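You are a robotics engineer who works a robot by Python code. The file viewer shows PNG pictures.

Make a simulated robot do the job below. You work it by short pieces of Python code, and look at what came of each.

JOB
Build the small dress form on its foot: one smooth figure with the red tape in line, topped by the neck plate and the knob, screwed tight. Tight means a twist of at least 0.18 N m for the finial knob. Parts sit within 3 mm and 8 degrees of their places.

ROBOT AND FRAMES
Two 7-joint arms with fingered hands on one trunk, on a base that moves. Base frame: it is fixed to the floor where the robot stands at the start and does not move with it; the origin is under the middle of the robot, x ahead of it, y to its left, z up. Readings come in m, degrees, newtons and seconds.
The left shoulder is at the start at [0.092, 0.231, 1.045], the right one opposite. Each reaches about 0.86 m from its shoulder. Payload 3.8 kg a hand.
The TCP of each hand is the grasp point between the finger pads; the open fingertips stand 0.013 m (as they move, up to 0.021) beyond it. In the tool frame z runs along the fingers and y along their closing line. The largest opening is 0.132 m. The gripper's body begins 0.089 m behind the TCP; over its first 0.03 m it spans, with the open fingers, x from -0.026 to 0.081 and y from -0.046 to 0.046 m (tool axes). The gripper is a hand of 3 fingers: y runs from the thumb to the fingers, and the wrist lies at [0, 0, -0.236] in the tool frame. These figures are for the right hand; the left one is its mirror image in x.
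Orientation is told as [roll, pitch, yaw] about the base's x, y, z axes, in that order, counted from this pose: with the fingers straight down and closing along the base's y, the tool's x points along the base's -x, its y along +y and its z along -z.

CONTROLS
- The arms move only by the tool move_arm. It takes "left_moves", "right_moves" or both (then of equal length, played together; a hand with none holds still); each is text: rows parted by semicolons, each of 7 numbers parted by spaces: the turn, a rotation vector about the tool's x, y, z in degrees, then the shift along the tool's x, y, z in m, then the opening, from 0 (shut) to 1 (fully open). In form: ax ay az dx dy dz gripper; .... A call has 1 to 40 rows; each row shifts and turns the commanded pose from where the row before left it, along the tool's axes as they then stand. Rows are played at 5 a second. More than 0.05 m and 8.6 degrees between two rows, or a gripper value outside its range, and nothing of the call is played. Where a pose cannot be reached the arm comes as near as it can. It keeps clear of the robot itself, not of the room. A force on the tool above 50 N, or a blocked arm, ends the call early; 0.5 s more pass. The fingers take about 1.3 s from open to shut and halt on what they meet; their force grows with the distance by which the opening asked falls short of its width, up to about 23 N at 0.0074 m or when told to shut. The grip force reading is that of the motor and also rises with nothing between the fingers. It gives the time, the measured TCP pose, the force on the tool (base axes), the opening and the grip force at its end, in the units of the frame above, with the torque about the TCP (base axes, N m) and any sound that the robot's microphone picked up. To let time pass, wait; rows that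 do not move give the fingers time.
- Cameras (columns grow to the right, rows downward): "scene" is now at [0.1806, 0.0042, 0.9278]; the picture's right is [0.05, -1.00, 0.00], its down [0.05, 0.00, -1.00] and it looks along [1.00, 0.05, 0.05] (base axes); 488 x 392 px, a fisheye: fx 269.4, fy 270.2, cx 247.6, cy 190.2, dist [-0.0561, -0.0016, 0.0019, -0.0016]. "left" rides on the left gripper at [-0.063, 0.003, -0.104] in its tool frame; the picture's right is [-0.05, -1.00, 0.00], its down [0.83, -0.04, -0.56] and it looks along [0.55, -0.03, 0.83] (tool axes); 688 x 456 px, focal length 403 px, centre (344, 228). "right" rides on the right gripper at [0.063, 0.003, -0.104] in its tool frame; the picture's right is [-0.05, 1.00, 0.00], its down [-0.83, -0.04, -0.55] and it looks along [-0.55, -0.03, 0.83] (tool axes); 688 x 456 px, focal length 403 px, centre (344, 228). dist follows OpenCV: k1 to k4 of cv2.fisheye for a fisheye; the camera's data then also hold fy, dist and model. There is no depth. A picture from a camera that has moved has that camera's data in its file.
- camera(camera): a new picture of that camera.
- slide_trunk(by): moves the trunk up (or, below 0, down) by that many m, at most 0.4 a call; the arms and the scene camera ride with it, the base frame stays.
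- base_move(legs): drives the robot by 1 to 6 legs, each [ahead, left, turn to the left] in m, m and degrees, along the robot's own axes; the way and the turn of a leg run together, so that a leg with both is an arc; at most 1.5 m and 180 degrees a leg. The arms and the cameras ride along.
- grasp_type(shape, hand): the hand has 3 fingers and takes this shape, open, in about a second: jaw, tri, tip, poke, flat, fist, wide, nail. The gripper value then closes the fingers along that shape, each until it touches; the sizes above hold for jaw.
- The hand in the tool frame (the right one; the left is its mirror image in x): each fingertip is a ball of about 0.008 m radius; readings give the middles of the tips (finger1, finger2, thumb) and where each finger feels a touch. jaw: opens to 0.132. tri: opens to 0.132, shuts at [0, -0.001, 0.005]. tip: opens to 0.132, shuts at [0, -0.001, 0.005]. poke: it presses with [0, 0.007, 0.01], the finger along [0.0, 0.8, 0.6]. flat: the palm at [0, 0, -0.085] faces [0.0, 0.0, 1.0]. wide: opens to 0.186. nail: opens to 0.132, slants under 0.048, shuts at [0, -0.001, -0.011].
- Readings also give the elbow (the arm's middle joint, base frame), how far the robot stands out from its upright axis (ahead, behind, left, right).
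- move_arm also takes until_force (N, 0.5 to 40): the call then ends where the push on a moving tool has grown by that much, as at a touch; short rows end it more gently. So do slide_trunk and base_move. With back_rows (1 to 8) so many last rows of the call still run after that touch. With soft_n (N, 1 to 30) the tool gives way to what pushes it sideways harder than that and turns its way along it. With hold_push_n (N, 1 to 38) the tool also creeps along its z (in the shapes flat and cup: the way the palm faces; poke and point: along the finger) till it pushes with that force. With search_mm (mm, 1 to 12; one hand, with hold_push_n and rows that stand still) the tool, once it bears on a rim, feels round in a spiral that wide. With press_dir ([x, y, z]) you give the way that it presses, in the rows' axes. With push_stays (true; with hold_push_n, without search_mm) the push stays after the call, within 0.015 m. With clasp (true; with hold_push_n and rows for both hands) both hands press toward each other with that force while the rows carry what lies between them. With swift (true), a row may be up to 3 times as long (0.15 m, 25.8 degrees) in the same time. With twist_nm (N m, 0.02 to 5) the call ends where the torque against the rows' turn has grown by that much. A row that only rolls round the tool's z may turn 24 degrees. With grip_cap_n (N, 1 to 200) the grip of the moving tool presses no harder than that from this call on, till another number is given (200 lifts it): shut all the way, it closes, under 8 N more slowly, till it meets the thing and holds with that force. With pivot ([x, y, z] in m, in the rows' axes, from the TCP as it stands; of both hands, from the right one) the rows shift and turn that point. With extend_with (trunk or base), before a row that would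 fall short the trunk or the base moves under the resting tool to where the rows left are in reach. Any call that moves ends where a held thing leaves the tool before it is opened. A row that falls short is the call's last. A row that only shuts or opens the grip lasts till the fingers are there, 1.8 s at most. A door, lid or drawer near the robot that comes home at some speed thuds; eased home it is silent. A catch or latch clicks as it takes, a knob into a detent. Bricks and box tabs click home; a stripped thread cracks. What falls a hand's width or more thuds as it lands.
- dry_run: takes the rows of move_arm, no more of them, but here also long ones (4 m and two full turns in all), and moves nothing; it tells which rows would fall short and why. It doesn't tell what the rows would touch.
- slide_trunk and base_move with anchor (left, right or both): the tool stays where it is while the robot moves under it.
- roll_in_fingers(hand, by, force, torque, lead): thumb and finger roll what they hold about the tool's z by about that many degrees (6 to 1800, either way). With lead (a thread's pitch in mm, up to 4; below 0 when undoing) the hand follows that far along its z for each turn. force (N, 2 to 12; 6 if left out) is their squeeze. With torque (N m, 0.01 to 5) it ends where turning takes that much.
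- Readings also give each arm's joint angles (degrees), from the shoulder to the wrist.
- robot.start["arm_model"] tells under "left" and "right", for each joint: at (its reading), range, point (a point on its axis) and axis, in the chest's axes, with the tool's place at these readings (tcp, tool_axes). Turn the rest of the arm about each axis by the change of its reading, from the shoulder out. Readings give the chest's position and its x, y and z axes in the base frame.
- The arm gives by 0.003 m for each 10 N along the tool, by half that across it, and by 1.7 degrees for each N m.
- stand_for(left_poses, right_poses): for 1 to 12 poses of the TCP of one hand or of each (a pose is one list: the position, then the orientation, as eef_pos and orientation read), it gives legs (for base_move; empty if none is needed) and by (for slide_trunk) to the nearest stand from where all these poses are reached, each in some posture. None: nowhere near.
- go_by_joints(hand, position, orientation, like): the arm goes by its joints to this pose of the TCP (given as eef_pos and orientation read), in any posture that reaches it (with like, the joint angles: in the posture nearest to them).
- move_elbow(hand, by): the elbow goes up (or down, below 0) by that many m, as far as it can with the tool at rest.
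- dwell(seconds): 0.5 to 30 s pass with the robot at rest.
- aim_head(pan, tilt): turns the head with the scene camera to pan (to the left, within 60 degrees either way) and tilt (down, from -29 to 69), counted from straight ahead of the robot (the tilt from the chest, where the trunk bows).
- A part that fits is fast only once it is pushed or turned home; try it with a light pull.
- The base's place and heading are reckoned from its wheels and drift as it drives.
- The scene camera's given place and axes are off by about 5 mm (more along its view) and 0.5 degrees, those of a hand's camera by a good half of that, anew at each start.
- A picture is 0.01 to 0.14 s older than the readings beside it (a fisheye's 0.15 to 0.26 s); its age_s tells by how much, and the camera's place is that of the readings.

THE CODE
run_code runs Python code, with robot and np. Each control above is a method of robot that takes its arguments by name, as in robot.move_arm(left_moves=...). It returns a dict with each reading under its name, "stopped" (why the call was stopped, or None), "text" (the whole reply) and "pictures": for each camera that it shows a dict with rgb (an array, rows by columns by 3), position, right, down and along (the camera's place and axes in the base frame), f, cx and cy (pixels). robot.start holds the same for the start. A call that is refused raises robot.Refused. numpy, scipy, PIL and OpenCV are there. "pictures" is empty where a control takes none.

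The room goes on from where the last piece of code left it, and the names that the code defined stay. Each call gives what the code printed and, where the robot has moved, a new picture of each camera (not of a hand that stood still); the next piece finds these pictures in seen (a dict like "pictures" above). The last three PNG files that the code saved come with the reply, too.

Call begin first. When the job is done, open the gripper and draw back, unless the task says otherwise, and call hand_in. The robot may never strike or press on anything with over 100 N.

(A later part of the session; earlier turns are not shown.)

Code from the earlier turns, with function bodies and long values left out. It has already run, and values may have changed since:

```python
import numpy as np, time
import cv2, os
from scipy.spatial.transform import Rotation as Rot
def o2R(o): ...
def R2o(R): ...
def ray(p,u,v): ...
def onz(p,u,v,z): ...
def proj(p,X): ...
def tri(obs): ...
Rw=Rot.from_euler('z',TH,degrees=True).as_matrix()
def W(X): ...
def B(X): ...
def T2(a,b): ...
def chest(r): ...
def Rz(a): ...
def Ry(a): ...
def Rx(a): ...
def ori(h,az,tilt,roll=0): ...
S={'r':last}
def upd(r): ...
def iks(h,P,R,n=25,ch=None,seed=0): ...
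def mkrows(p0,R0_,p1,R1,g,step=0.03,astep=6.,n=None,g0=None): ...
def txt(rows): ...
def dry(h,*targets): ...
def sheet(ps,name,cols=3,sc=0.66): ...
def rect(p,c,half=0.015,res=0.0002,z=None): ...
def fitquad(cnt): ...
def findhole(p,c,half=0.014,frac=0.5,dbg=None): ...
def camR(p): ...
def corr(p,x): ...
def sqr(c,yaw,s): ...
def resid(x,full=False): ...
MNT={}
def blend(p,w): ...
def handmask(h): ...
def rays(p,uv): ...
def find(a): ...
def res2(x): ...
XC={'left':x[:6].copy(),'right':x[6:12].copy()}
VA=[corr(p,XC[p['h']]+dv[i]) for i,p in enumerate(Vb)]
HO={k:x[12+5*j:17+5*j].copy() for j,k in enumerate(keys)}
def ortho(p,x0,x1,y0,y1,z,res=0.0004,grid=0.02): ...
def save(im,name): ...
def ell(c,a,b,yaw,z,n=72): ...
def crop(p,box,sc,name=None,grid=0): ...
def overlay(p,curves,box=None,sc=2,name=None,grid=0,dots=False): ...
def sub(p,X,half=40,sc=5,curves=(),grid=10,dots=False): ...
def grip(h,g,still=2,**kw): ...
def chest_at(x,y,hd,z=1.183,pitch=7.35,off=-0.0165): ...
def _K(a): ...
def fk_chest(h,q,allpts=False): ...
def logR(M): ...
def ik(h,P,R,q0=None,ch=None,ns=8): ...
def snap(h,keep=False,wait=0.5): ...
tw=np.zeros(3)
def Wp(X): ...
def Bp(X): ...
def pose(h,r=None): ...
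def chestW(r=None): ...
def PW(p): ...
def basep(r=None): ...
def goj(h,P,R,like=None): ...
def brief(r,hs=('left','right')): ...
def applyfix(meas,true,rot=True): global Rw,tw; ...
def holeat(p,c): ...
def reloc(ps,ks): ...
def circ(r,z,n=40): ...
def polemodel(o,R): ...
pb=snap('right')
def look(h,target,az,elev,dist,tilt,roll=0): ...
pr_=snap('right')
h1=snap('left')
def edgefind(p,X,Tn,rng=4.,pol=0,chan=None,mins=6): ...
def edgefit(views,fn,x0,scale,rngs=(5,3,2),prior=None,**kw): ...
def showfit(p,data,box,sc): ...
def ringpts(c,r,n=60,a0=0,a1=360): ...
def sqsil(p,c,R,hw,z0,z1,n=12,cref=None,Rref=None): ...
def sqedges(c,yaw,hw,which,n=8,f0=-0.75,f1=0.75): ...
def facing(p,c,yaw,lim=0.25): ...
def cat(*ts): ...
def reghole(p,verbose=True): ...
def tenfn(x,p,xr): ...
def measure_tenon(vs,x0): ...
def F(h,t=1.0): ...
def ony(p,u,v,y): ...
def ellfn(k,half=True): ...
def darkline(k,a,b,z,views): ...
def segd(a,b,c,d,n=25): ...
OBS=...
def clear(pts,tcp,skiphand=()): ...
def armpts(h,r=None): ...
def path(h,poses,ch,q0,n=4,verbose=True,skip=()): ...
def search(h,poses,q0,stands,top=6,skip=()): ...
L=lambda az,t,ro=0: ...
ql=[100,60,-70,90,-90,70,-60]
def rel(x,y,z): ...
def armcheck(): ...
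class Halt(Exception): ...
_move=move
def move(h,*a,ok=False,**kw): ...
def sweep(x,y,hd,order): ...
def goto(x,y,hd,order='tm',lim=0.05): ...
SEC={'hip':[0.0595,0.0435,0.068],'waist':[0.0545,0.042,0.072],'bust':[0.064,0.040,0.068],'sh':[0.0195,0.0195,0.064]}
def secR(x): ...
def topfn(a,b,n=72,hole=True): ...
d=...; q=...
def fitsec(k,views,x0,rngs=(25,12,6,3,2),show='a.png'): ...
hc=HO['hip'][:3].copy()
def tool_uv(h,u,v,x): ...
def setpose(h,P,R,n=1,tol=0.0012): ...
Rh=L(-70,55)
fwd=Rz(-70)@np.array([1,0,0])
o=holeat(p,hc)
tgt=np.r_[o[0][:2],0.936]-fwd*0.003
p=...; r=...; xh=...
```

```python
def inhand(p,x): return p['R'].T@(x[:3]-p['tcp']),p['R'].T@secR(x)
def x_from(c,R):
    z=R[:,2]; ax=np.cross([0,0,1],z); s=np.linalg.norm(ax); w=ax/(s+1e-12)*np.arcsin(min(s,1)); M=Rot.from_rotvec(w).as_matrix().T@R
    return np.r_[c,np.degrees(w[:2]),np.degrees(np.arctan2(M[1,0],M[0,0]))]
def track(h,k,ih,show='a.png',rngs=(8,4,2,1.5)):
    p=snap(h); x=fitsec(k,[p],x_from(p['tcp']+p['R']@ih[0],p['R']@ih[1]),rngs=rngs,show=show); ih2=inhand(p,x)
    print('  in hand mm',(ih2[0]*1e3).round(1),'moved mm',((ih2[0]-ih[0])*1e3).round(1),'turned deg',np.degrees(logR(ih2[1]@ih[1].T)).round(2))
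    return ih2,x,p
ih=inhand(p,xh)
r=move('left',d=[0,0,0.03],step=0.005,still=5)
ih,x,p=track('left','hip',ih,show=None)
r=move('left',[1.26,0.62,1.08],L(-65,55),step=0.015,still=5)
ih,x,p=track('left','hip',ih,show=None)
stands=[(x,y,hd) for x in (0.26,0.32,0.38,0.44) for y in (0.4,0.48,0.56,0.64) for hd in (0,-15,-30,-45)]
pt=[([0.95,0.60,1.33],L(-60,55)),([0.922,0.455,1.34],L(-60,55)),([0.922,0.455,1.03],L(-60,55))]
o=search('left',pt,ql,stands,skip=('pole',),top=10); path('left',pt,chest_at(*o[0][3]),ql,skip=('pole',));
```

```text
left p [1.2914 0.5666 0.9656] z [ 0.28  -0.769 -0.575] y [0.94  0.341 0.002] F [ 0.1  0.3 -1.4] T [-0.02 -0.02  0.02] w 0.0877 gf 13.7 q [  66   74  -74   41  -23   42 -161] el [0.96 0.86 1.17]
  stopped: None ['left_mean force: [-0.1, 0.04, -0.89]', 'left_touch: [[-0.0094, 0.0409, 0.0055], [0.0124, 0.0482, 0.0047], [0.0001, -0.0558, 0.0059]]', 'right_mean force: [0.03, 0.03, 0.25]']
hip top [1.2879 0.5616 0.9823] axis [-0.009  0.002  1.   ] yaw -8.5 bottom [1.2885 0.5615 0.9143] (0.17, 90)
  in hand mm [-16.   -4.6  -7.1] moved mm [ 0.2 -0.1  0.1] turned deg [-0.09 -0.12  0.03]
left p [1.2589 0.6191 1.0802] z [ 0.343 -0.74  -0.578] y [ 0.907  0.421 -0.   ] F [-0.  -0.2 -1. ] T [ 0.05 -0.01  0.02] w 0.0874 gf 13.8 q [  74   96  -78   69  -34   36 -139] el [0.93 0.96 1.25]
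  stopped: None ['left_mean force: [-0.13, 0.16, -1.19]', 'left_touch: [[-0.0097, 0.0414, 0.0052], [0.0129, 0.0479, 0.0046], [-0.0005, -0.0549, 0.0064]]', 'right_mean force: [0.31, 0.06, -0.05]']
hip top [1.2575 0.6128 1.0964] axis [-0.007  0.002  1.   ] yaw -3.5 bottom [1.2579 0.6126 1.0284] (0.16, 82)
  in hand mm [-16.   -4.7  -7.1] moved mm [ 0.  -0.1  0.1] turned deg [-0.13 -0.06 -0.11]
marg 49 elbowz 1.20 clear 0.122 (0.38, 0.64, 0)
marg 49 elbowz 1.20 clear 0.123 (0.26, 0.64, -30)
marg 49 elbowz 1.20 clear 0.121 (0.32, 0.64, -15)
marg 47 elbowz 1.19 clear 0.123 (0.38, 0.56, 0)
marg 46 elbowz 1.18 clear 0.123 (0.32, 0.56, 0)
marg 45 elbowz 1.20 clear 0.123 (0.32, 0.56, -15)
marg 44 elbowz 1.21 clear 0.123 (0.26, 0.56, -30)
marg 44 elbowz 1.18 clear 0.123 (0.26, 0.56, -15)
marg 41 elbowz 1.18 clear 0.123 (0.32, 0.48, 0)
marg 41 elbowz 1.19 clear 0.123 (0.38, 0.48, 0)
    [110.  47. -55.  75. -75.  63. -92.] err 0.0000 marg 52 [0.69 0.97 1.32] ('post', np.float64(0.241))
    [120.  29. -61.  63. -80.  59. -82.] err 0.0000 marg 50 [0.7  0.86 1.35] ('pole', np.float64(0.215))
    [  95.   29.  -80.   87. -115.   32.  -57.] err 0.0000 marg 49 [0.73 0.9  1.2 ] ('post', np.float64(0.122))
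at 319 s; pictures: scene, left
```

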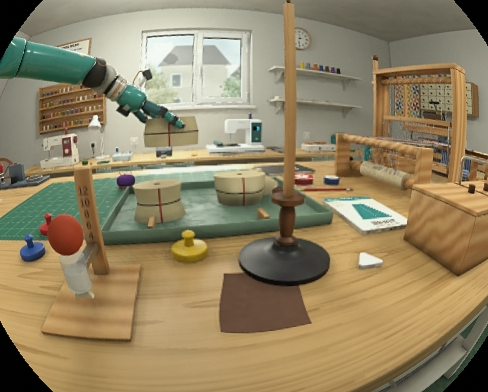

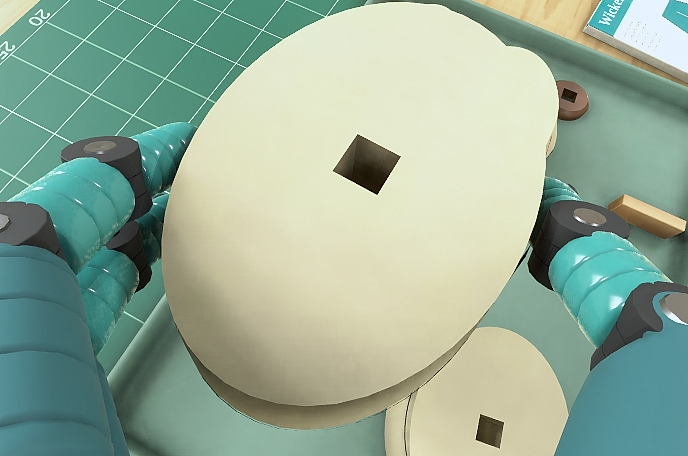

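```python
move('left',[1.12,0.76,1.24],L(-60,55),step=0.02); armcheck()
goto(0.33,0.66,basep()[2]); 
goto(0.33,0.66,0); armcheck()
goto(0.34,0.52,0); armcheck()
upd(robot.aim_head(pan=-7,tilt=-5))
ih,x,p=track('left','hip',ih,show=None)
Rr=lambda az,t,ro=0: ori('right',az,t,ro)
PT=np.array([0.922,0.455,1.265])
for az,el,tl in [(15,8,98),(75,8,98),(15,20,85),(75,20,85)]:
    P,R=look('right',PT,az,el,0.25,tl); print(az,el,P); path('right',[pose('right'),(P,R)],chestW(),S['r']['right_joint angles'])
```

```text
left p [1.1215 0.7606 1.2401] z [ 0.404 -0.716 -0.569] y [ 0.869  0.495 -0.006] F [-0.2  0.2 -0.2] T [ 0.03  0.03 -0.01] w 0.087 gf 14.0 q [  83  135  -71  101  -41   47 -120] el [0.78 1.09 1.32]
  stopped: None ['left_touch: [[-0.0101, 0.0418, 0.0048], [0.0125, 0.0478, 0.0052], [0.0, -0.0552, 0.0058]]']
left elbow [0.78 1.09 1.32] wrist [1.02 0.93 1.37] tcp [1.12 0.76 1.24] ('cone', np.float64(0.193))
right elbow [0.12 0.3  1.39] wrist [0.42 0.31 1.42] tcp [0.52 0.25 1.22] ('boxedge', np.float64(0.236))
sweep ('left post', np.float64(0.139))
base [  0.33    0.659 -49.61 ] None
sweep ('left cone', np.float64(0.11))
base [ 0.334  0.658 -1.91 ] None
left elbow [0.27 1.18 1.32] wrist [0.56 1.25 1.37] tcp [0.74 1.21 1.24] ('cone', np.float64(0.161))
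right elbow [0.41 0.16 1.39] wrist [0.61 0.38 1.42] tcp [0.72 0.42 1.22] ('pole', np.float64(0.133))
sweep ('right pole', np.float64(0.123))
base [ 0.337  0.519 -0.31 ] None
left elbow [0.26 1.04 1.32] wrist [0.54 1.12 1.37] tcp [0.73 1.08 1.24] ('cone', np.float64(0.144))
right elbow [0.44 0.03 1.39] wrist [0.63 0.26 1.42] tcp [0.74 0.3  1.22] ('pole', np.float64(0.174))
hip top [0.7366 1.0772 1.2556] axis [-0.018  0.011  1.   ] yaw 52.1 bottom [0.7378 1.0764 1.1877] (0.19, 88)
  in hand mm [-15.9  -4.6  -7.1] moved mm [ 0.1  0.1 -0. ] turned deg [-0.24 -0.66 -0.84]
15 8 [0.79   0.4227 1.2517]
    [ 143.   93. -100.  124.  -70.   73.  -52.] err 0.0000 marg 20 [0.45 0.02 1.37] ('pole', np.float64(0.175))
    [ 164.   31. -147.  144. -164.   86.   79.] err 0.0340 marg 0 [0.5  0.32 1.5 ] ('pole', np.float64(0.066))
75 8 [0.8839 0.3245 1.2517]
    [ 143.   93. -100.  124.  -70.   73.  -52.] err 0.0000 marg 20 [0.45 0.02 1.37] ('pole', np.float64(0.175))
    [  56.   67.  -27.   84.  -17.   54. -164.] err 0.0000 marg 7 [0.55 0.02 1.13] ('pole', np.float64(0.066))
15 20 [0.789  0.4224 1.2785]
    [ 143.   93. -100.  124.  -70.   73.  -52.] err 0.0000 marg 20 [0.45 0.02 1.37] ('pole', np.float64(0.175))
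    [  66.   28.  -14.  144. -164.  107.  -51.] err 0.0053 marg 0 [0.65 0.2  1.07] ('boxedge', np.float64(0.034))
75 20 [0.8837 0.3235 1.2785]
    [ 143.   93. -100.  124.  -70.   73.  -52.] err 0.0000 marg 20 [0.45 0.02 1.37] ('pole', np.float64(0.175))
    [  83.   80.  -60.   81.   -6.   56. -165.] err 0.0000 marg 7 [0.54 0.02 1.24] ('pole', np.float64(0.067))
at 331 s; pictures: scene, right, left
```

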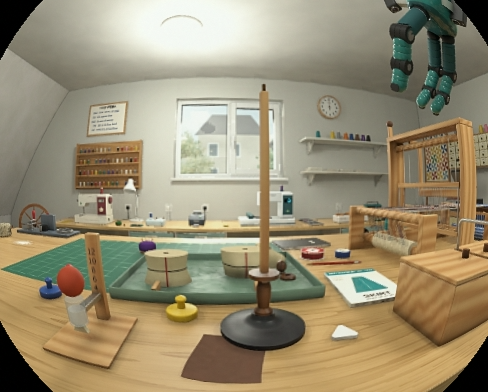

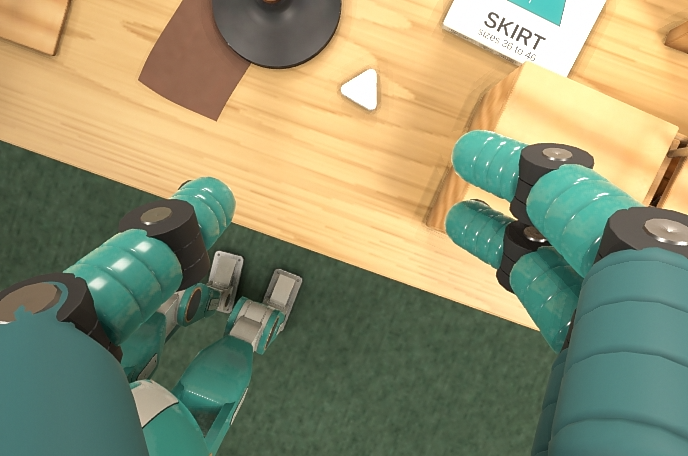

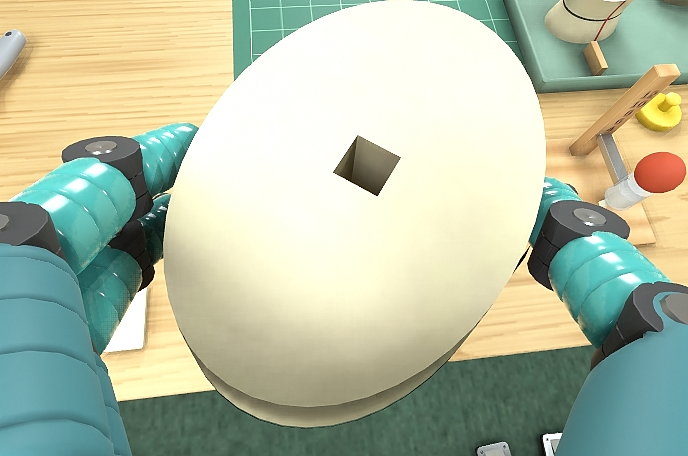

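```python
for az,el,tl in [(35,10,95),(45,10,95),(60,10,95),(72,10,95),(45,2,102),(60,2,102)]:
    P,R=look('right',PT,az,el,0.25,tl); print(az,el,P); path('right',[pose('right'),(P,R)],chestW(),S['r']['right_joint angles'],n=8)
    r=dry('right',(P,R))
```

```text
35 10 [0.8079 0.3788 1.2545]
    [ 143.   93. -100.  124.  -70.   73.  -52.] err 0.0000 marg 20 [0.45 0.02 1.37] ('pole', np.float64(0.175))
    [  42.   74.  -15.  140. -155.   37.  -26.] err 0.0000 marg 1 [ 0.49 -0.01  1.13] ('pole', np.float64(0.067))
every row is in reach
right fingertips at the last pose, as now bent (base frame): [[0.907, 0.023, 1.268], [0.909, 0.023, 1.244], [0.887, 0.103, 1.256]]
45 10 [0.8229 0.3601 1.2545]
    [ 143.   93. -100.  124.  -70.   73.  -52.] err 0.0000 marg 20 [0.45 0.02 1.37] ('pole', np.float64(0.175))
    [  41.   85.  -20.  129. -145.   10.  -29.] err 0.0000 marg 8 [ 0.46 -0.02  1.18] ('pole', np.float64(0.067))
every row is in reach
right fingertips at the last pose, as now bent (base frame): [[0.921, 0.003, 1.268], [0.923, 0.004, 1.244], [0.887, 0.079, 1.256]]
60 10 [0.8508 0.3377 1.2545]
    [ 143.   93. -100.  124.  -70.   73.  -52.] err 0.0000 marg 20 [0.45 0.02 1.37] ('pole', np.float64(0.175))
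    [  45.   79.  -21.  109.  -22.   25. -155.] err 0.0000 marg 12 [ 0.48 -0.01  1.16] ('pole', np.float64(0.067))
every row is in reach
right fingertips at the last pose, as now bent (base frame): [[0.947, -0.022, 1.268], [0.949, -0.02, 1.244], [0.896, 0.043, 1.256]]
72 10 [0.8768 0.3254 1.2545]
    [ 143.   93. -100.  124.  -70.   73.  -52.] err 0.0000 marg 20 [0.45 0.02 1.37] ('pole', np.float64(0.175))
    [  55.   71.  -27.   89.  -18.   48. -161.] err 0.0000 marg 8 [0.53 0.01 1.15] ('pole', np.float64(0.067))
every row is in reach
right fingertips at the last pose, as now bent (base frame): [[0.973, -0.036, 1.268], [0.974, -0.034, 1.244], [0.908, 0.017, 1.256]]
45 2 [0.8244 0.3616 1.2335]
    [ 143.   93. -100.  124.  -70.   73.  -52.] err 0.0000 marg 20 [0.45 0.02 1.37] ('pole', np.float64(0.175))
    [  31.   70.  -12.  129. -142.   11.  -48.] err 0.0000 marg 5 [ 0.47 -0.01  1.09] ('pole', np.float64(0.065))
every row is in reach
right fingertips at the last pose, as now bent (base frame): [[0.921, 0.003, 1.247], [0.926, 0.005, 1.224], [0.889, 0.08, 1.235]]
60 2 [0.8519 0.3395 1.2335]
    [ 143.   93. -100.  124.  -70.   73.  -52.] err 0.0000 marg 20 [0.45 0.02 1.37] ('pole', np.float64(0.175))
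    [  36.   64.   -9.  109.  -36.   27. -151.] err 0.0000 marg 9 [0.49 0.01 1.07] ('pole', np.float64(0.065))
every row is in reach
right fingertips at the last pose, as now bent (base frame): [[0.948, -0.021, 1.247], [0.952, -0.018, 1.224], [0.897, 0.044, 1.236]]
at 331 s; pictures: scene
```

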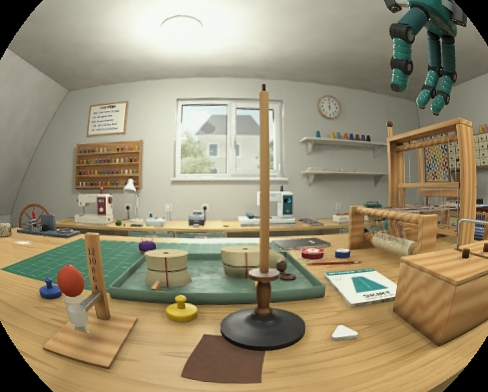

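```python
P,R=look('right',PT,72,10,0.25,95)
move('right',[0.80,0.28,1.25],Rr(60,60),g=1.0); armcheck()
q1=snap('right')
move('right',[0.86,0.31,1.20],Rr(72,70)); q2=snap('right')
move('right',P,R); armcheck()
q3=snap('right'); qs=snap('scene')
save(np.hstack([q1['rgb'],q2['rgb']]),'a.png')
save(np.hstack([sub(q3,PT,40,8),sub(qs,PT,20,16)]),'b.png')
```

```text
right p [0.7988 0.2819 1.2513] z [ 0.437  0.745 -0.505] y [ 0.862 -0.506 -0.001] F [-0.1 -0.1 -0.4] T [-0.01  0.04  0.  ] w 0.1314 gf 0.0 q [ 132  102 -108  107  -29   48 -135] el [ 0.42 -0.01  1.32]
  stopped: None ['left_touch: [[-0.009, 0.0406, 0.0049], [0.0129, 0.0482, 0.0047], [0.0004, -0.0545, 0.0057]]']
left elbow [0.26 1.04 1.32] wrist [0.54 1.12 1.38] tcp [0.73 1.08 1.24] ('cone', np.float64(0.146))
right elbow [ 0.42 -0.01  1.32] wrist [0.69 0.1  1.37] tcp [0.8  0.28 1.25] ('pole', np.float64(0.144))
right p [0.8592 0.311  1.2013] z [ 0.292  0.896 -0.334] y [ 0.951 -0.309  0.003] F [ 0.7 -0.2 -0.9] T [-0.01  0.03 -0.06] w 0.1314 gf 0.0 q [ 110   88 -102   92    0   50 -173] el [0.51 0.02 1.31]
  stopped: None ['left_touch: [[-0.0102, 0.0412, 0.0054], [0.0125, 0.0484, 0.0057], [0.0, -0.0553, 0.0065]]']
right p [0.8781 0.3253 1.2543] z [0.302 0.95  0.08 ] y [ 0.953 -0.302 -0.002] F [ 0.3 -0.7  0.2] T [ 0.04 -0.03  0.05] w 0.1314 gf 0.1 q [  64   78  -44   88   -2   48 -173] el [0.53 0.01 1.19]
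  stopped: None ['left_touch: [[-0.0103, 0.0406, 0.005], [0.0131, 0.048, 0.005], [0.0001, -0.0553, 0.0063]]']
left elbow [0.26 1.04 1.32] wrist [0.54 1.12 1.37] tcp [0.73 1.08 1.24] ('cone', np.float64(0.145))
right elbow [0.53 0.01 1.19] wrist [0.81 0.1  1.23] tcp [0.88 0.32 1.25] ('pole', np.float64(0.068))
at 338 s; pictures: scene, right, a.png, b.png
```

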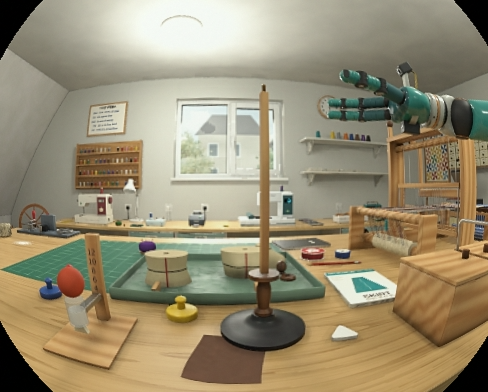

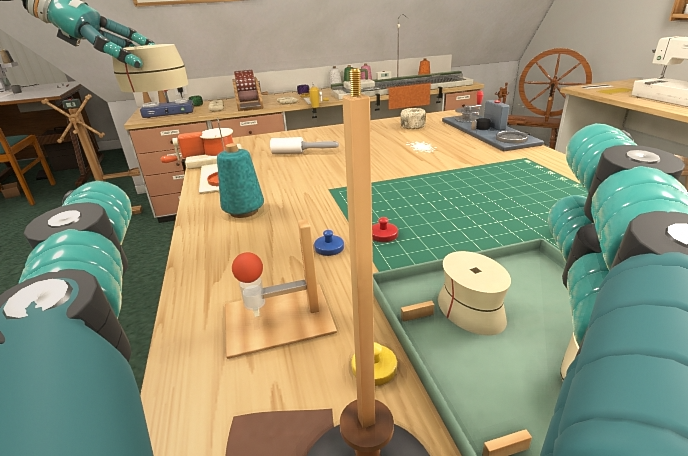

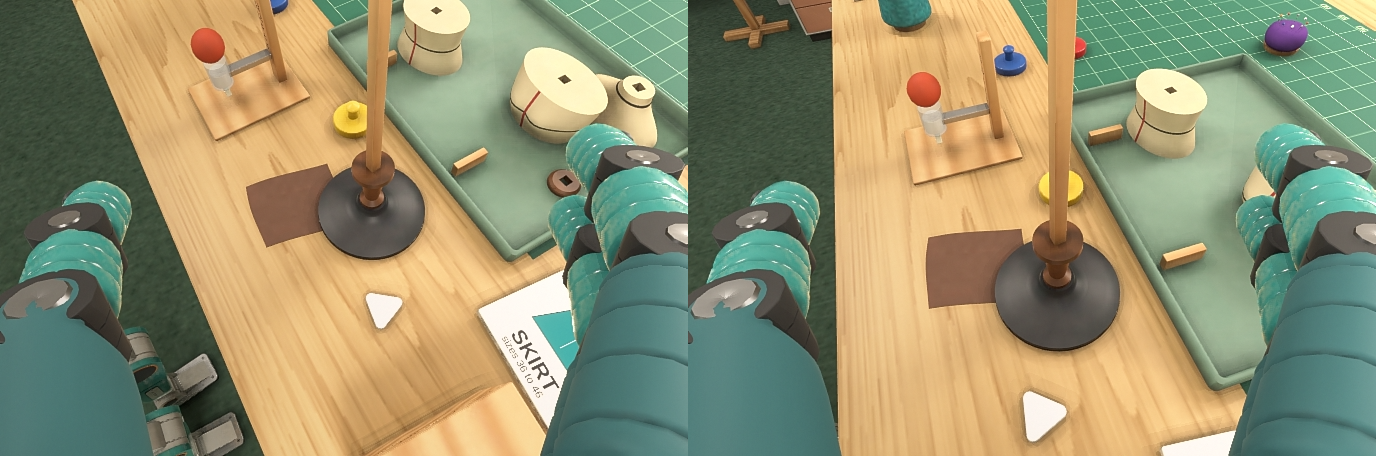

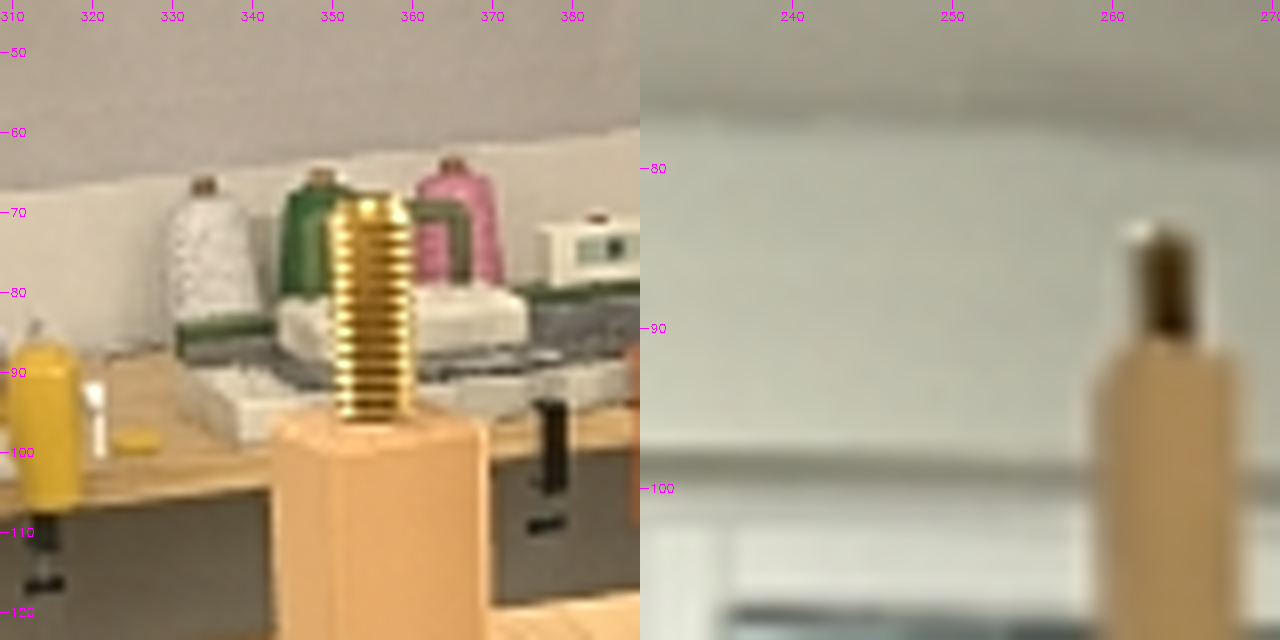

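```python
def refix(ps,Rw0,tw0):
    "carry pictures over to the corrected frame"
    M=Rw.T@Rw0
    for p in ps:
        for k in ('position','tcp'):
            if k in p: p[k]=M@(p[k]-tw0)+tw
        for k in ('right','down','along','R'):
            if k in p: p[k]=M@p[k]
_reloc=reloc
def reloc(ps,ks,also=()):
    Rw0,tw0=Rw.copy(),tw.copy(); _reloc(ps,ks); refix(list(ps)+list(also),Rw0,tw0)
reloc([q1,q2,q3],['waist','bust','sh','plate'],[qs])
# foot outline from the first views
def footfn(x,p,xr):
    v=p['position']-np.r_[xr[:2],0.88]; a=np.degrees(np.arctan2(v[1],v[0]))
    return cat(ringpts([x[0],x[1],x[3]],x[2],30,a+105,a+255),ringpts([x[0],x[1],0.880],x[2],30,a-75,a+75))
xf,q,d=edgefit([VA[i] for i in (7,8,16,17)]+[h1],footfn,[0.9218,0.4554,0.069,0.886],[1e-3]*4,rngs=(6,3,2)); print(xf,q)
FR,FZ=xf[2:]
def fitfoot(ps,c0):
    x,q,d=edgefit(ps,lambda x,p,xr:footfn(np.r_[x,FR,FZ],p,xr),c0,[1e-3]*2,rngs=(8,4,2,1.5),chan=[0.5,0.5,0]); return x,q
for p in (q1,q2): print(fitfoot([p],[0.922,0.455]))
def polefn(z0,z1):
    def fn(x,p,xr):
        R=secR([0,0,0,*x[2:5]]); Rr_=secR([0,0,0,*xr[2:5]])
        return sqsil(p,np.r_[x[:2],1.26],R,x[5],z0-1.26,z1-1.26,30,np.r_[xr[:2],1.26],Rr_)
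    return fn
x,q,d=edgefit([q1,q2,q3],polefn(1.0,1.255),[0.922,0.455,0,0,0.7,0.0058],[1e-3,1e-3,1,1,1,1e-3],rngs=(8,4,2,1.5),prior=[.02,.02,1,1,5,0.001]); print(x,q)
save(np.hstack([showfit(p,dd,(290,0,430,456),2.2) for p,dd in zip([q1,q2,q3],d)]),'a.png')
```

```text
Traceback (most recent call last):
  File "code63", line 13, in <module>
    reloc([q1,q2,q3],['waist','bust','sh','plate'],[qs])
    ~~~~~^^^^^^^^^^^^^^^^^^^^^^^^^^^^^^^^^^^^^^^^^^^^^^^
  File "code63", line 12, in reloc
    Rw0,tw0=Rw.copy(),tw.copy(); _reloc(ps,ks); refix(list(ps)+list(also),Rw0,tw0)
                                 ~~~~~~^^^^^^^
  File "code30", line 49, in reloc
    applyfix(m,t)
    ~~~~~~~~^^^^^
  File "code30", line 27, in applyfix
    a=np.array(meas,float)[:,:2]; b=np.array(true,float)[:,:2]; ca,cb=a.mean(0),b.mean(0); th=0
      ~~~~~~~~~~~~~~~~~~~~^^^^^^
IndexError: too many indices for array: array is 1-dimensional, but 2 were indexed
at 338 s; pictures: none, as the robot has not moved
```

```python
save(np.vstack([np.hstack([rect(p,HO[k][:3],0.04,0.00025)[0] for k in ['waist','bust','sh','plate']]) for p in (q1,q2,q3)]),'a.png')
```

```text
at 338 s; pictures: a.png
```

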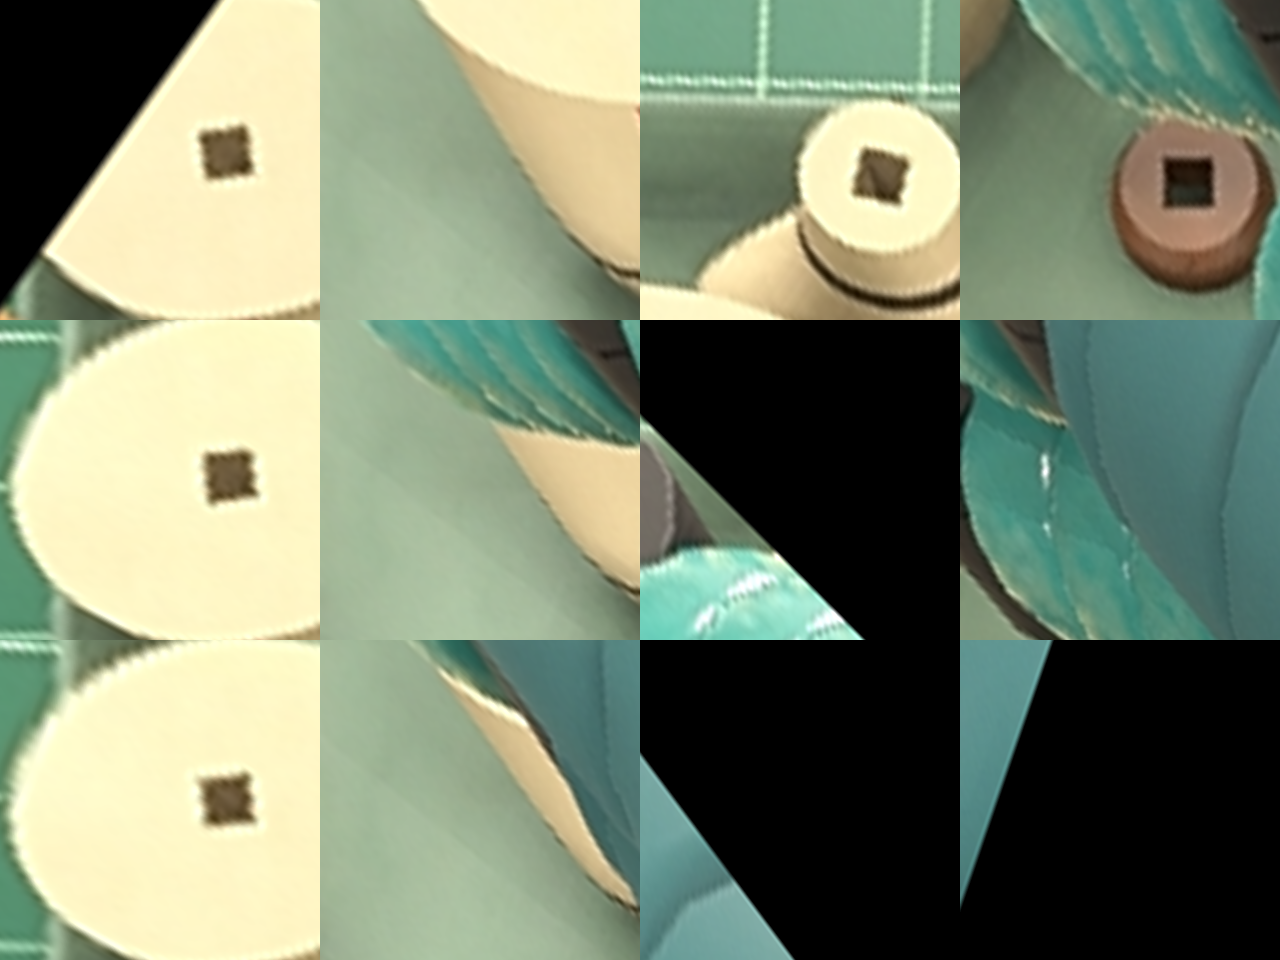

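```python
Rw0,tw0=Rw.copy(),tw.copy(); applyfix([[0,-0.017,0]],[[0,0,0]]); refix([q1,q2,q3,qs],Rw0,tw0)
reloc([q1,q2,q3],['waist','sh','plate'],[qs])
c=onz(q1,564,79,0.954); print(c,holeat(q1,c),HO['bust'])
print('t=144 right view',onz(pr_,262,112,0.954),onz(pr_,123,147,0.958))
print('t=130',onz(pb,620,200,0.92))
cur=[ell(HO['bust'],0.0642,0.0398,HO['bust'][3],0.954)]
save(np.hstack([overlay(q1,cur,(400,0,688,228),2),overlay(pr_,cur,(100,20,388,248),2)]),'a.png')
```

```text
fix: shift mm [ 0. 17.] rot 0.00 rms mm 0.00 n 1
waist [1.6 0.4 0. ] yaw 7.1 (9.3) side 11.8
sh [-4.1 -3.2  0. ] yaw -14.9 (-12.2) side 11.9
plate [-5.6 -0.2  0. ] yaw -0.2 (1.2) side 11.9
waist [ 1.  -0.4  0. ] yaw 6.5 (9.3) side 11.7
waist [-0.2  0.1  0. ] yaw 6.7 (9.3) side 11.6
fix: shift mm [1.5 0.6] rot 1.20 rms mm 0.50 n 5
[1.2174 0.4502 0.954 ] (array([1.2176, 0.4502, 0.954 ]), np.float64(-2.1834054760328927), np.float64(0.011803249927454663)) [ 1.1606  0.4755  0.954  -6.1002  0.0122]
t=144 right view [1.2157 0.4582 0.954 ] [1.1612 0.6454 0.958 ]
t=130 [1.1714 0.5149 0.92  ]
at 338 s; pictures: a.png
```

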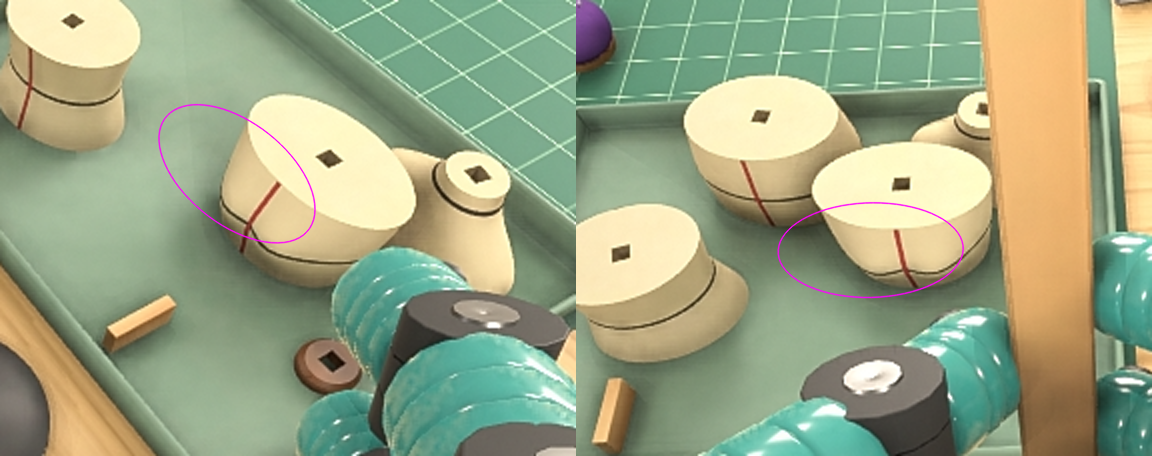

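```python
o=holeat(q1,c); HO['bust'][:2]=o[0][:2]; HO['bust'][3]=o[1]
def footfn(x,p,xr):
    v=p['position']-np.r_[xr[:2],0.88]; a=np.degrees(np.arctan2(v[1],v[0]))
    return cat(ringpts([x[0],x[1],x[3]],x[2],30,a+105,a+255),ringpts([x[0],x[1],0.880],x[2],30,a-75,a+75))
xf,q,d=edgefit([VA[i] for i in (7,8,16,17)],footfn,[0.9218,0.4554,0.069,0.886],[1e-3]*4,rngs=(6,3,2),chan=[0.5,0.5,0]); print(xf,q)
FR,FZ=xf[2:]
def fitfoot(ps,c0,rngs=(8,4,2,1.5)):
    x,q,d=edgefit(ps,lambda x,p,xr:footfn(np.r_[x,FR,FZ],p,xr),c0,[1e-3]*2,rngs=rngs,chan=[0.5,0.5,0]); return x,q
for p in (q1,q2): print(fitfoot([p],[0.922,0.455]))
def polefn(z0,z1):
    def fn(x,p,xr):
        R=secR([0,0,0,*x[2:5]]); Rr_=secR([0,0,0,*xr[2:5]])
        return sqsil(p,np.r_[x[:2],1.26],R,x[5],z0-1.26,z1-1.26,30,np.r_[xr[:2],1.26],Rr_)
    return fn
c0=fitfoot([q1,q2],[0.922,0.455])[0]
x,q,d=edgefit([q1,q2,q3],polefn(1.0,1.255),[*c0,0,0,0.7,0.0058],[1e-3,1e-3,1,1,1,1e-3],rngs=(5,3,2,1.5),prior=[.02,.02,1,1,5,0.001]); print(x,q)
save(np.hstack([showfit(p,dd,(290,0,430,456),2.2) for p,dd in zip([q1,q2,q3],d)]),'a.png')
```

```text
[0.9215 0.4554 0.0711 0.8841] (0.16, 228)
(array([0.9233, 0.4524]), (0.15, 50))
(array([0.9224, 0.4516]), (0.14, 48))
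[0.9212 0.4453 0.3636 0.1377 7.4971 0.0056] (0.24, 128)
at 338 s; pictures: a.png
```

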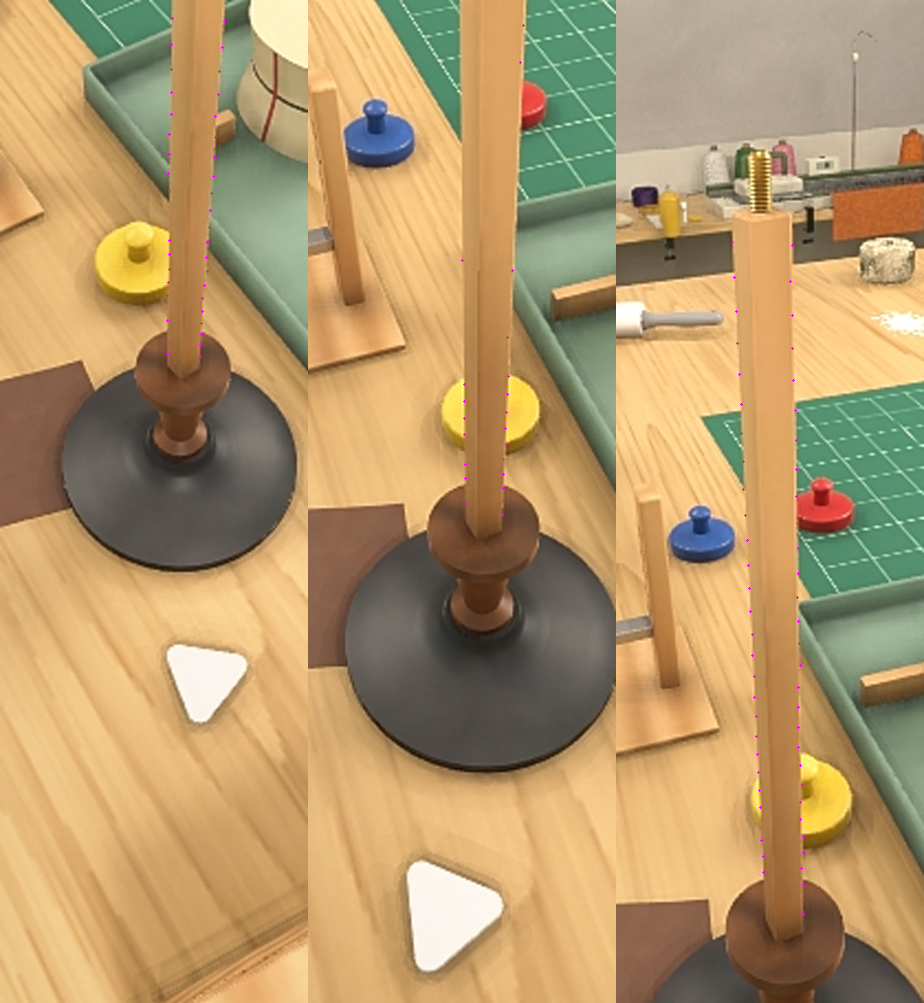

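```python
PT=np.array([0.922,0.450,1.264])
move('right',[0.86,0.32,1.33],Rr(65,80)); 
TV=[]
for az,el,tl in [(65,55,62),(25,55,58)]:
    P,R=look('right',PT,az,el,0.21,tl); print(P); o=path('right',[pose('right'),(P,R)],chestW(),S['r']['right_joint angles'],skip=('pole',))
    move('right',P,R); TV.append(snap('right'))
save(np.hstack([sub(p,PT,40,8) for p in TV]),'a.png')
```

```text
right p [0.8583 0.3196 1.3284] z [ 0.424  0.889 -0.175] y [ 0.903 -0.431  0.   ] F [-1.  -0.2 -0.4] T [ 0.04 -0.02  0.  ] w 0.1314 gf 0.0 q [  81   90  -48   95  -22   46 -140] el [ 0.5  -0.    1.27]
  stopped: None ['left_touch: [[-0.0099, 0.0421, 0.005], [0.0139, 0.0479, 0.0051], [-0.0006, -0.0548, 0.0057]]']
[0.8946 0.3984 1.3315]
    [  79.   90.  -46.   95.  -24.   46. -139.] err 0.0000 marg 33 [ 0.5  -0.    1.26] ('handle', np.float64(0.236))
    [ 102.   73.  -57.   83.  -50.   61. -117.] err 0.0000 marg 41 [0.59 0.07 1.3 ] ('handle', np.float64(0.235))
right p [0.8945 0.3981 1.3347] z [ 0.372  0.805 -0.463] y [ 0.908 -0.42  -0.001] F [-0.4  0.1  0. ] T [ 0.04 -0.01  0.01] w 0.1314 gf 0.0 q [ 104   74  -61   82  -46   59 -118] el [0.58 0.07 1.31]
  stopped: None ['left_touch: [[-0.0104, 0.0407, 0.0052], [0.0123, 0.0479, 0.0046], [0.0001, -0.0554, 0.0058]]']
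[0.8611 0.4249 1.3274]
    [ 104.   74.  -60.   82.  -47.   59. -118.] err 0.0000 marg 54 [0.58 0.07 1.31] ('handle', np.float64(0.243))
    [124.  75. -75. 111. -95.  61. -39.] err 0.0000 marg 33 [0.55 0.08 1.37] ('pole', np.float64(0.256))
right p [0.8613 0.4265 1.3252] z [ 0.771  0.356 -0.528] y [ 0.42  -0.908  0.002] F [-0.6  0.4 -0.4] T [-0.04  0.02 -0.02] w 0.1314 gf 0.1 q [127  75 -80 111 -95  59 -38] el [0.55 0.08 1.38]
  stopped: None ['left_touch: [[-0.0102, 0.0412, 0.0042], [0.0128, 0.048, 0.0049], [-0.0002, -0.0555, 0.0067]]']
at 344 s; pictures: scene, right, a.png
```

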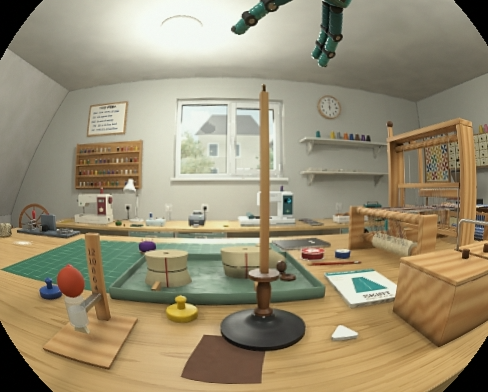

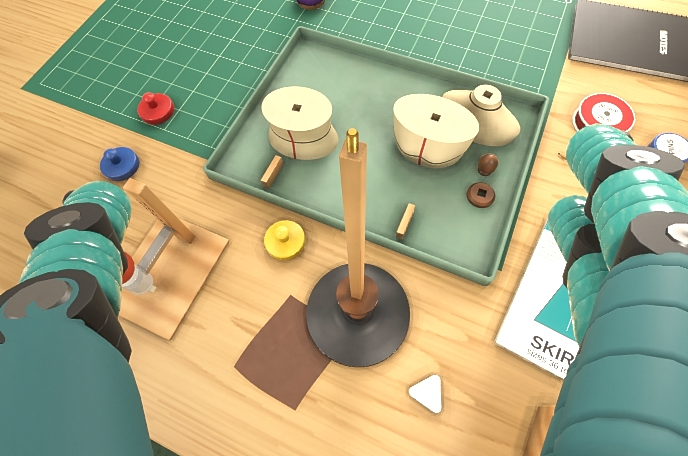

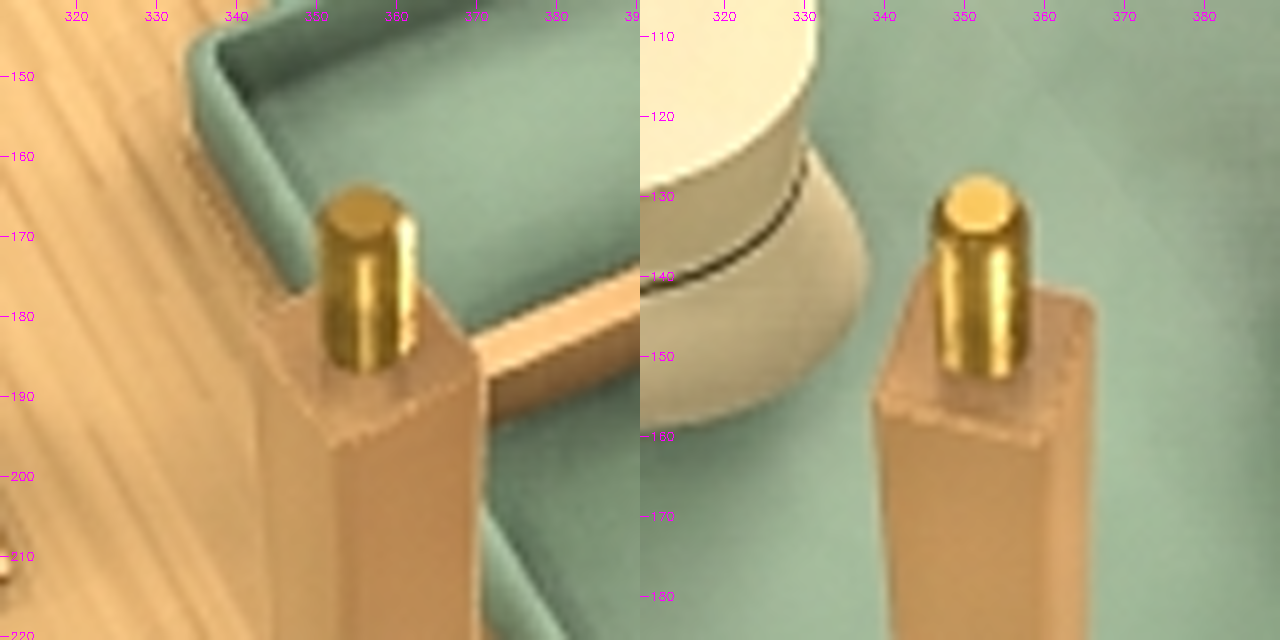

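```python
X,res=tri([(TV[0],355.8,167),(TV[1],351.8,130.8),(q3,354.5,68.3)]); print('stud top',X,res)
print('corner near',tri([(TV[0],351.8,196),(TV[1],359.7,160.8)]),'left',tri([(TV[0],341.5,180.5),(TV[1],338.5,155.5)]),'right',tri([(TV[0],371.2,185.5),(TV[1],366.8,142.8)]))
zs=X[2]-0.016
ims=[rect(p,np.r_[X[:2],zs],0.015,0.00005)[0] for p in TV]
for im in ims:
    for yw,col in ((0,(0,255,255)),(4,(255,0,255))):
        s=sqr([0,0,0],yw,0.0118); cv2.polylines(im,[np.round(np.stack([299.5-s[:,1]/0.00005,299.5-s[:,0]/0.00005],1)).astype(np.int32)],True,col,1)
save(np.hstack(ims),'a.png')
x,q,d=edgefit(TV+[q3,q2,q1],polefn(1.0,1.255),[*X[:2],0,0,3,0.0058],[1e-3,1e-3,1,1,1,1e-3],rngs=(3,2,1.5),prior=[.02,.02,1,1,5,0.001]); print(x,q)
print([fitfoot([p],[0.922,0.452]) for p in TV])
```

```text
stud top [0.9232 0.4492 1.2758] [0.0011689607581930478, 0.0005117288360222432, 0.0007344855042248241]
corner near (array([0.919 , 0.444 , 1.2593]), [0.0004879148781986124, 0.0004879148781985836]) left (array([0.9185, 0.4556, 1.2586]), [0.0007146947664467846, 0.0007146947664465788]) right (array([0.9309, 0.4451, 1.2589]), [0.0007437123771788544, 0.0007437123771789569])
[0.925  0.4503 0.0258 0.5069 4.5001 0.0057] (0.21, 216)
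[(array([0.923 , 0.4507]), (0.15, 53)), (array([0.9213, 0.4502]), (0.2, 57))]
at 344 s; pictures: a.png
```

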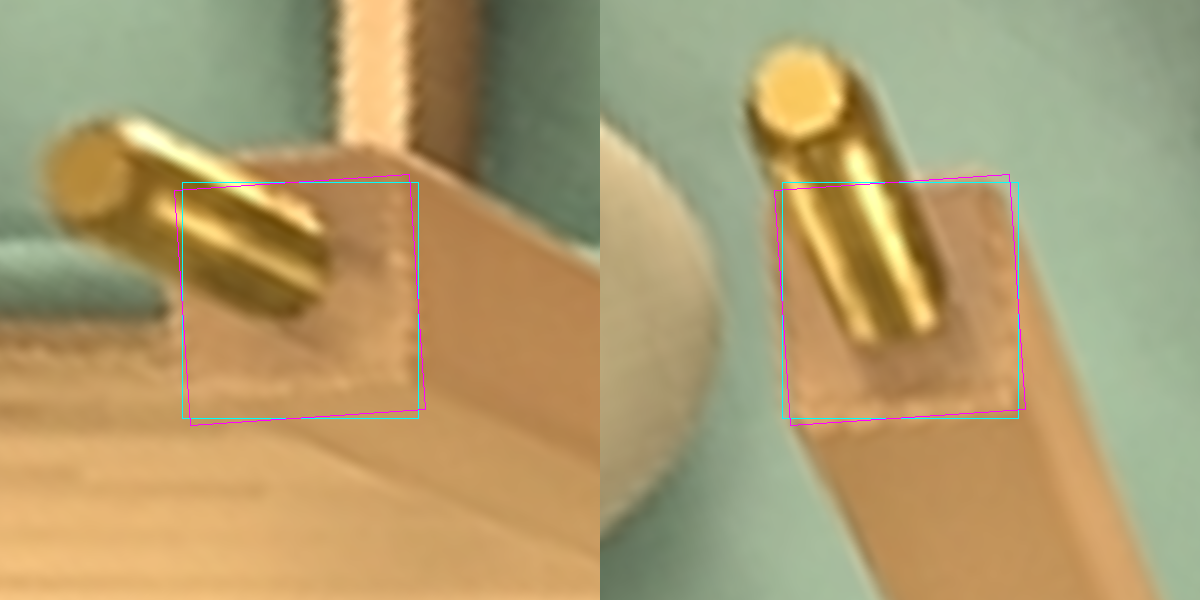

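```python
POLE=np.array([0.924,0.450,1.260]); PYAW=4.7
def setpole():
    OBS['pole']=([POLE[0],POLE[1],0.88],[POLE[0],POLE[1],1.28],0.01)
setpole()
def secpose(ih,k,bottom,yaw):
    Rs=Rz(yaw); R=Rs@ih[1].T; top=np.array(bottom)+[0,0,SEC[k][2]]; return top-R@ih[0],R
move('right',[0.86,0.32,1.33],Rr(65,80),quiet=True)
VP=look('right',POLE+[0,0,0.005],70,8,0.25,98); print(VP[0])
move('right',*VP); armcheck()
ih,x,p=track('left','hip',ih,show=None)
P,R=secpose(ih,'hip',POLE+[0,0,0.031],PYAW); print(P,R[:,2])
path('left',[pose('left'),([0.88,0.72,1.37],R),(P+[0,0,0.015],R)],chestW(),S['r']['left_joint angles'],skip=('pole',))
move('left',[0.88,0.72,1.37],R,step=0.02,astep=4); armcheck()
ih,x,p=track('left','hip',ih,show=None)
P,R=secpose(ih,'hip',POLE+[0,0,0.031],PYAW)
move('left',P+[0,0,0.015],R,step=0.015)
move('left',P,R,step=0.005)
ih,x,p=track('left','hip',ih)
```

```text
[0.8747 0.3233 1.2517]
right p [0.8758 0.3228 1.2511] z [0.347 0.927 0.144] y [ 0.937 -0.35  -0.003] F [ 0.8 -0.6  0.2] T [-0.03  0.02  0.  ] w 0.1314 gf 0.1 q [  53   78  -32   94   -4   42 -173] el [ 0.52 -0.    1.16]
  stopped: None ['left_touch: [[-0.0112, 0.041, 0.0048], [0.0131, 0.0482, 0.0045], [0.0001, -0.0549, 0.0057]]']
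left elbow [0.25 1.04 1.32] wrist [0.53 1.12 1.38] tcp [0.72 1.09 1.24] ('cone', np.float64(0.15))
right elbow [0.52 0.   1.16] wrist [0.79 0.1  1.22] tcp [0.88 0.32 1.25] ('pole', np.float64(0.065))
hip top [0.7263 1.0846 1.2553] axis [-0.021  0.011  1.   ] yaw 53.6 bottom [0.7278 1.0839 1.1874] (0.17, 86)
  in hand mm [-15.7  -4.7  -7. ] moved mm [ 0.2 -0.1  0.1] turned deg [-0.22 -0.16 -0.2 ]
[0.9261 0.4556 1.3422] [ 0.4297 -0.6811 -0.5928]
    [  85.  135.  -72.  102.  -44.   48. -117.] err 0.0000 marg 12 [0.25 1.04 1.32] ('cone', np.float64(0.15))
    [ 105.   71.  -48.   73.  -60.   80. -110.] err 0.0000 marg 22 [0.57 0.98 1.32] ('cone', np.float64(0.18))
    [119.  39. -61.  60. -72.  65. -95.] err 0.0000 marg 40 [0.65 0.81 1.35] ('pole', np.float64(0.231))
left p [0.8811 0.72   1.3697] z [ 0.43  -0.681 -0.593] y [0.847 0.532 0.003] F [ 0.6 -0.1 -1. ] T [0.01 0.   0.  ] w 0.0883 gf 14.1 q [ 104   70  -46   73  -61   80 -110] el [0.57 0.97 1.31]
  stopped: None ['left_touch: [[-0.0098, 0.0403, 0.0064], [0.0128, 0.0472, 0.0051], [-0.0004, -0.055, 0.0055]]']
left elbow [0.57 0.97 1.31] wrist [0.78 0.88 1.51] tcp [0.88 0.72 1.37] ('pole', np.float64(0.218))
right elbow [ 0.52 -0.    1.16] wrist [0.8  0.1  1.22] tcp [0.88 0.32 1.25] ('pole', np.float64(0.066))
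hip top [0.8797 0.7135 1.3865] axis [ 0.013 -0.027  1.   ] yaw 4.2 bottom [0.8788 0.7153 1.3185] (0.18, 94)
  in hand mm [-15.9  -4.7  -5.9] moved mm [-0.1 -0.   1.1] turned deg [0.41 1.74 0.58]
left p [0.9254 0.4587 1.3581] z [ 0.44  -0.691 -0.574] y [ 0.843  0.538 -0.002] F [ 0.8 -0.4 -0.9] T [-0.06 -0.02  0.01] w 0.0883 gf 13.8 q [116  40 -57  63 -75  65 -93] el [0.65 0.81 1.34]
  stopped: None ['left_touch: [[-0.0103, 0.0414, 0.0059], [0.0132, 0.0479, 0.0048], [-0.0001, -0.0541, 0.0056]]']
left p [0.9262 0.4538 1.339 ] z [ 0.454 -0.687 -0.568] y [0.837 0.547 0.007] F [-0.   1.1 -0.9] T [0.03 0.07 0.  ] w 0.0883 gf 13.8 q [114  40 -58  67 -77  62 -90] el [0.65 0.82 1.33]
  stopped: None ['left_touch: [[-0.01, 0.0407, 0.0065], [0.0128, 0.0474, 0.0053], [0.0007, -0.0537, 0.0059]]']
hip top [0.9253 0.4476 1.3568] axis [-0.007  0.     1.   ] yaw 5.3 bottom [0.9258 0.4475 1.2888] (0.17, 93)
  in hand mm [-15.7  -4.6  -6. ] moved mm [ 0.1  0.  -0.1] turned deg [-0.2  -0.21 -0.15]
at 359 s; pictures: scene, right, left, a.png
```

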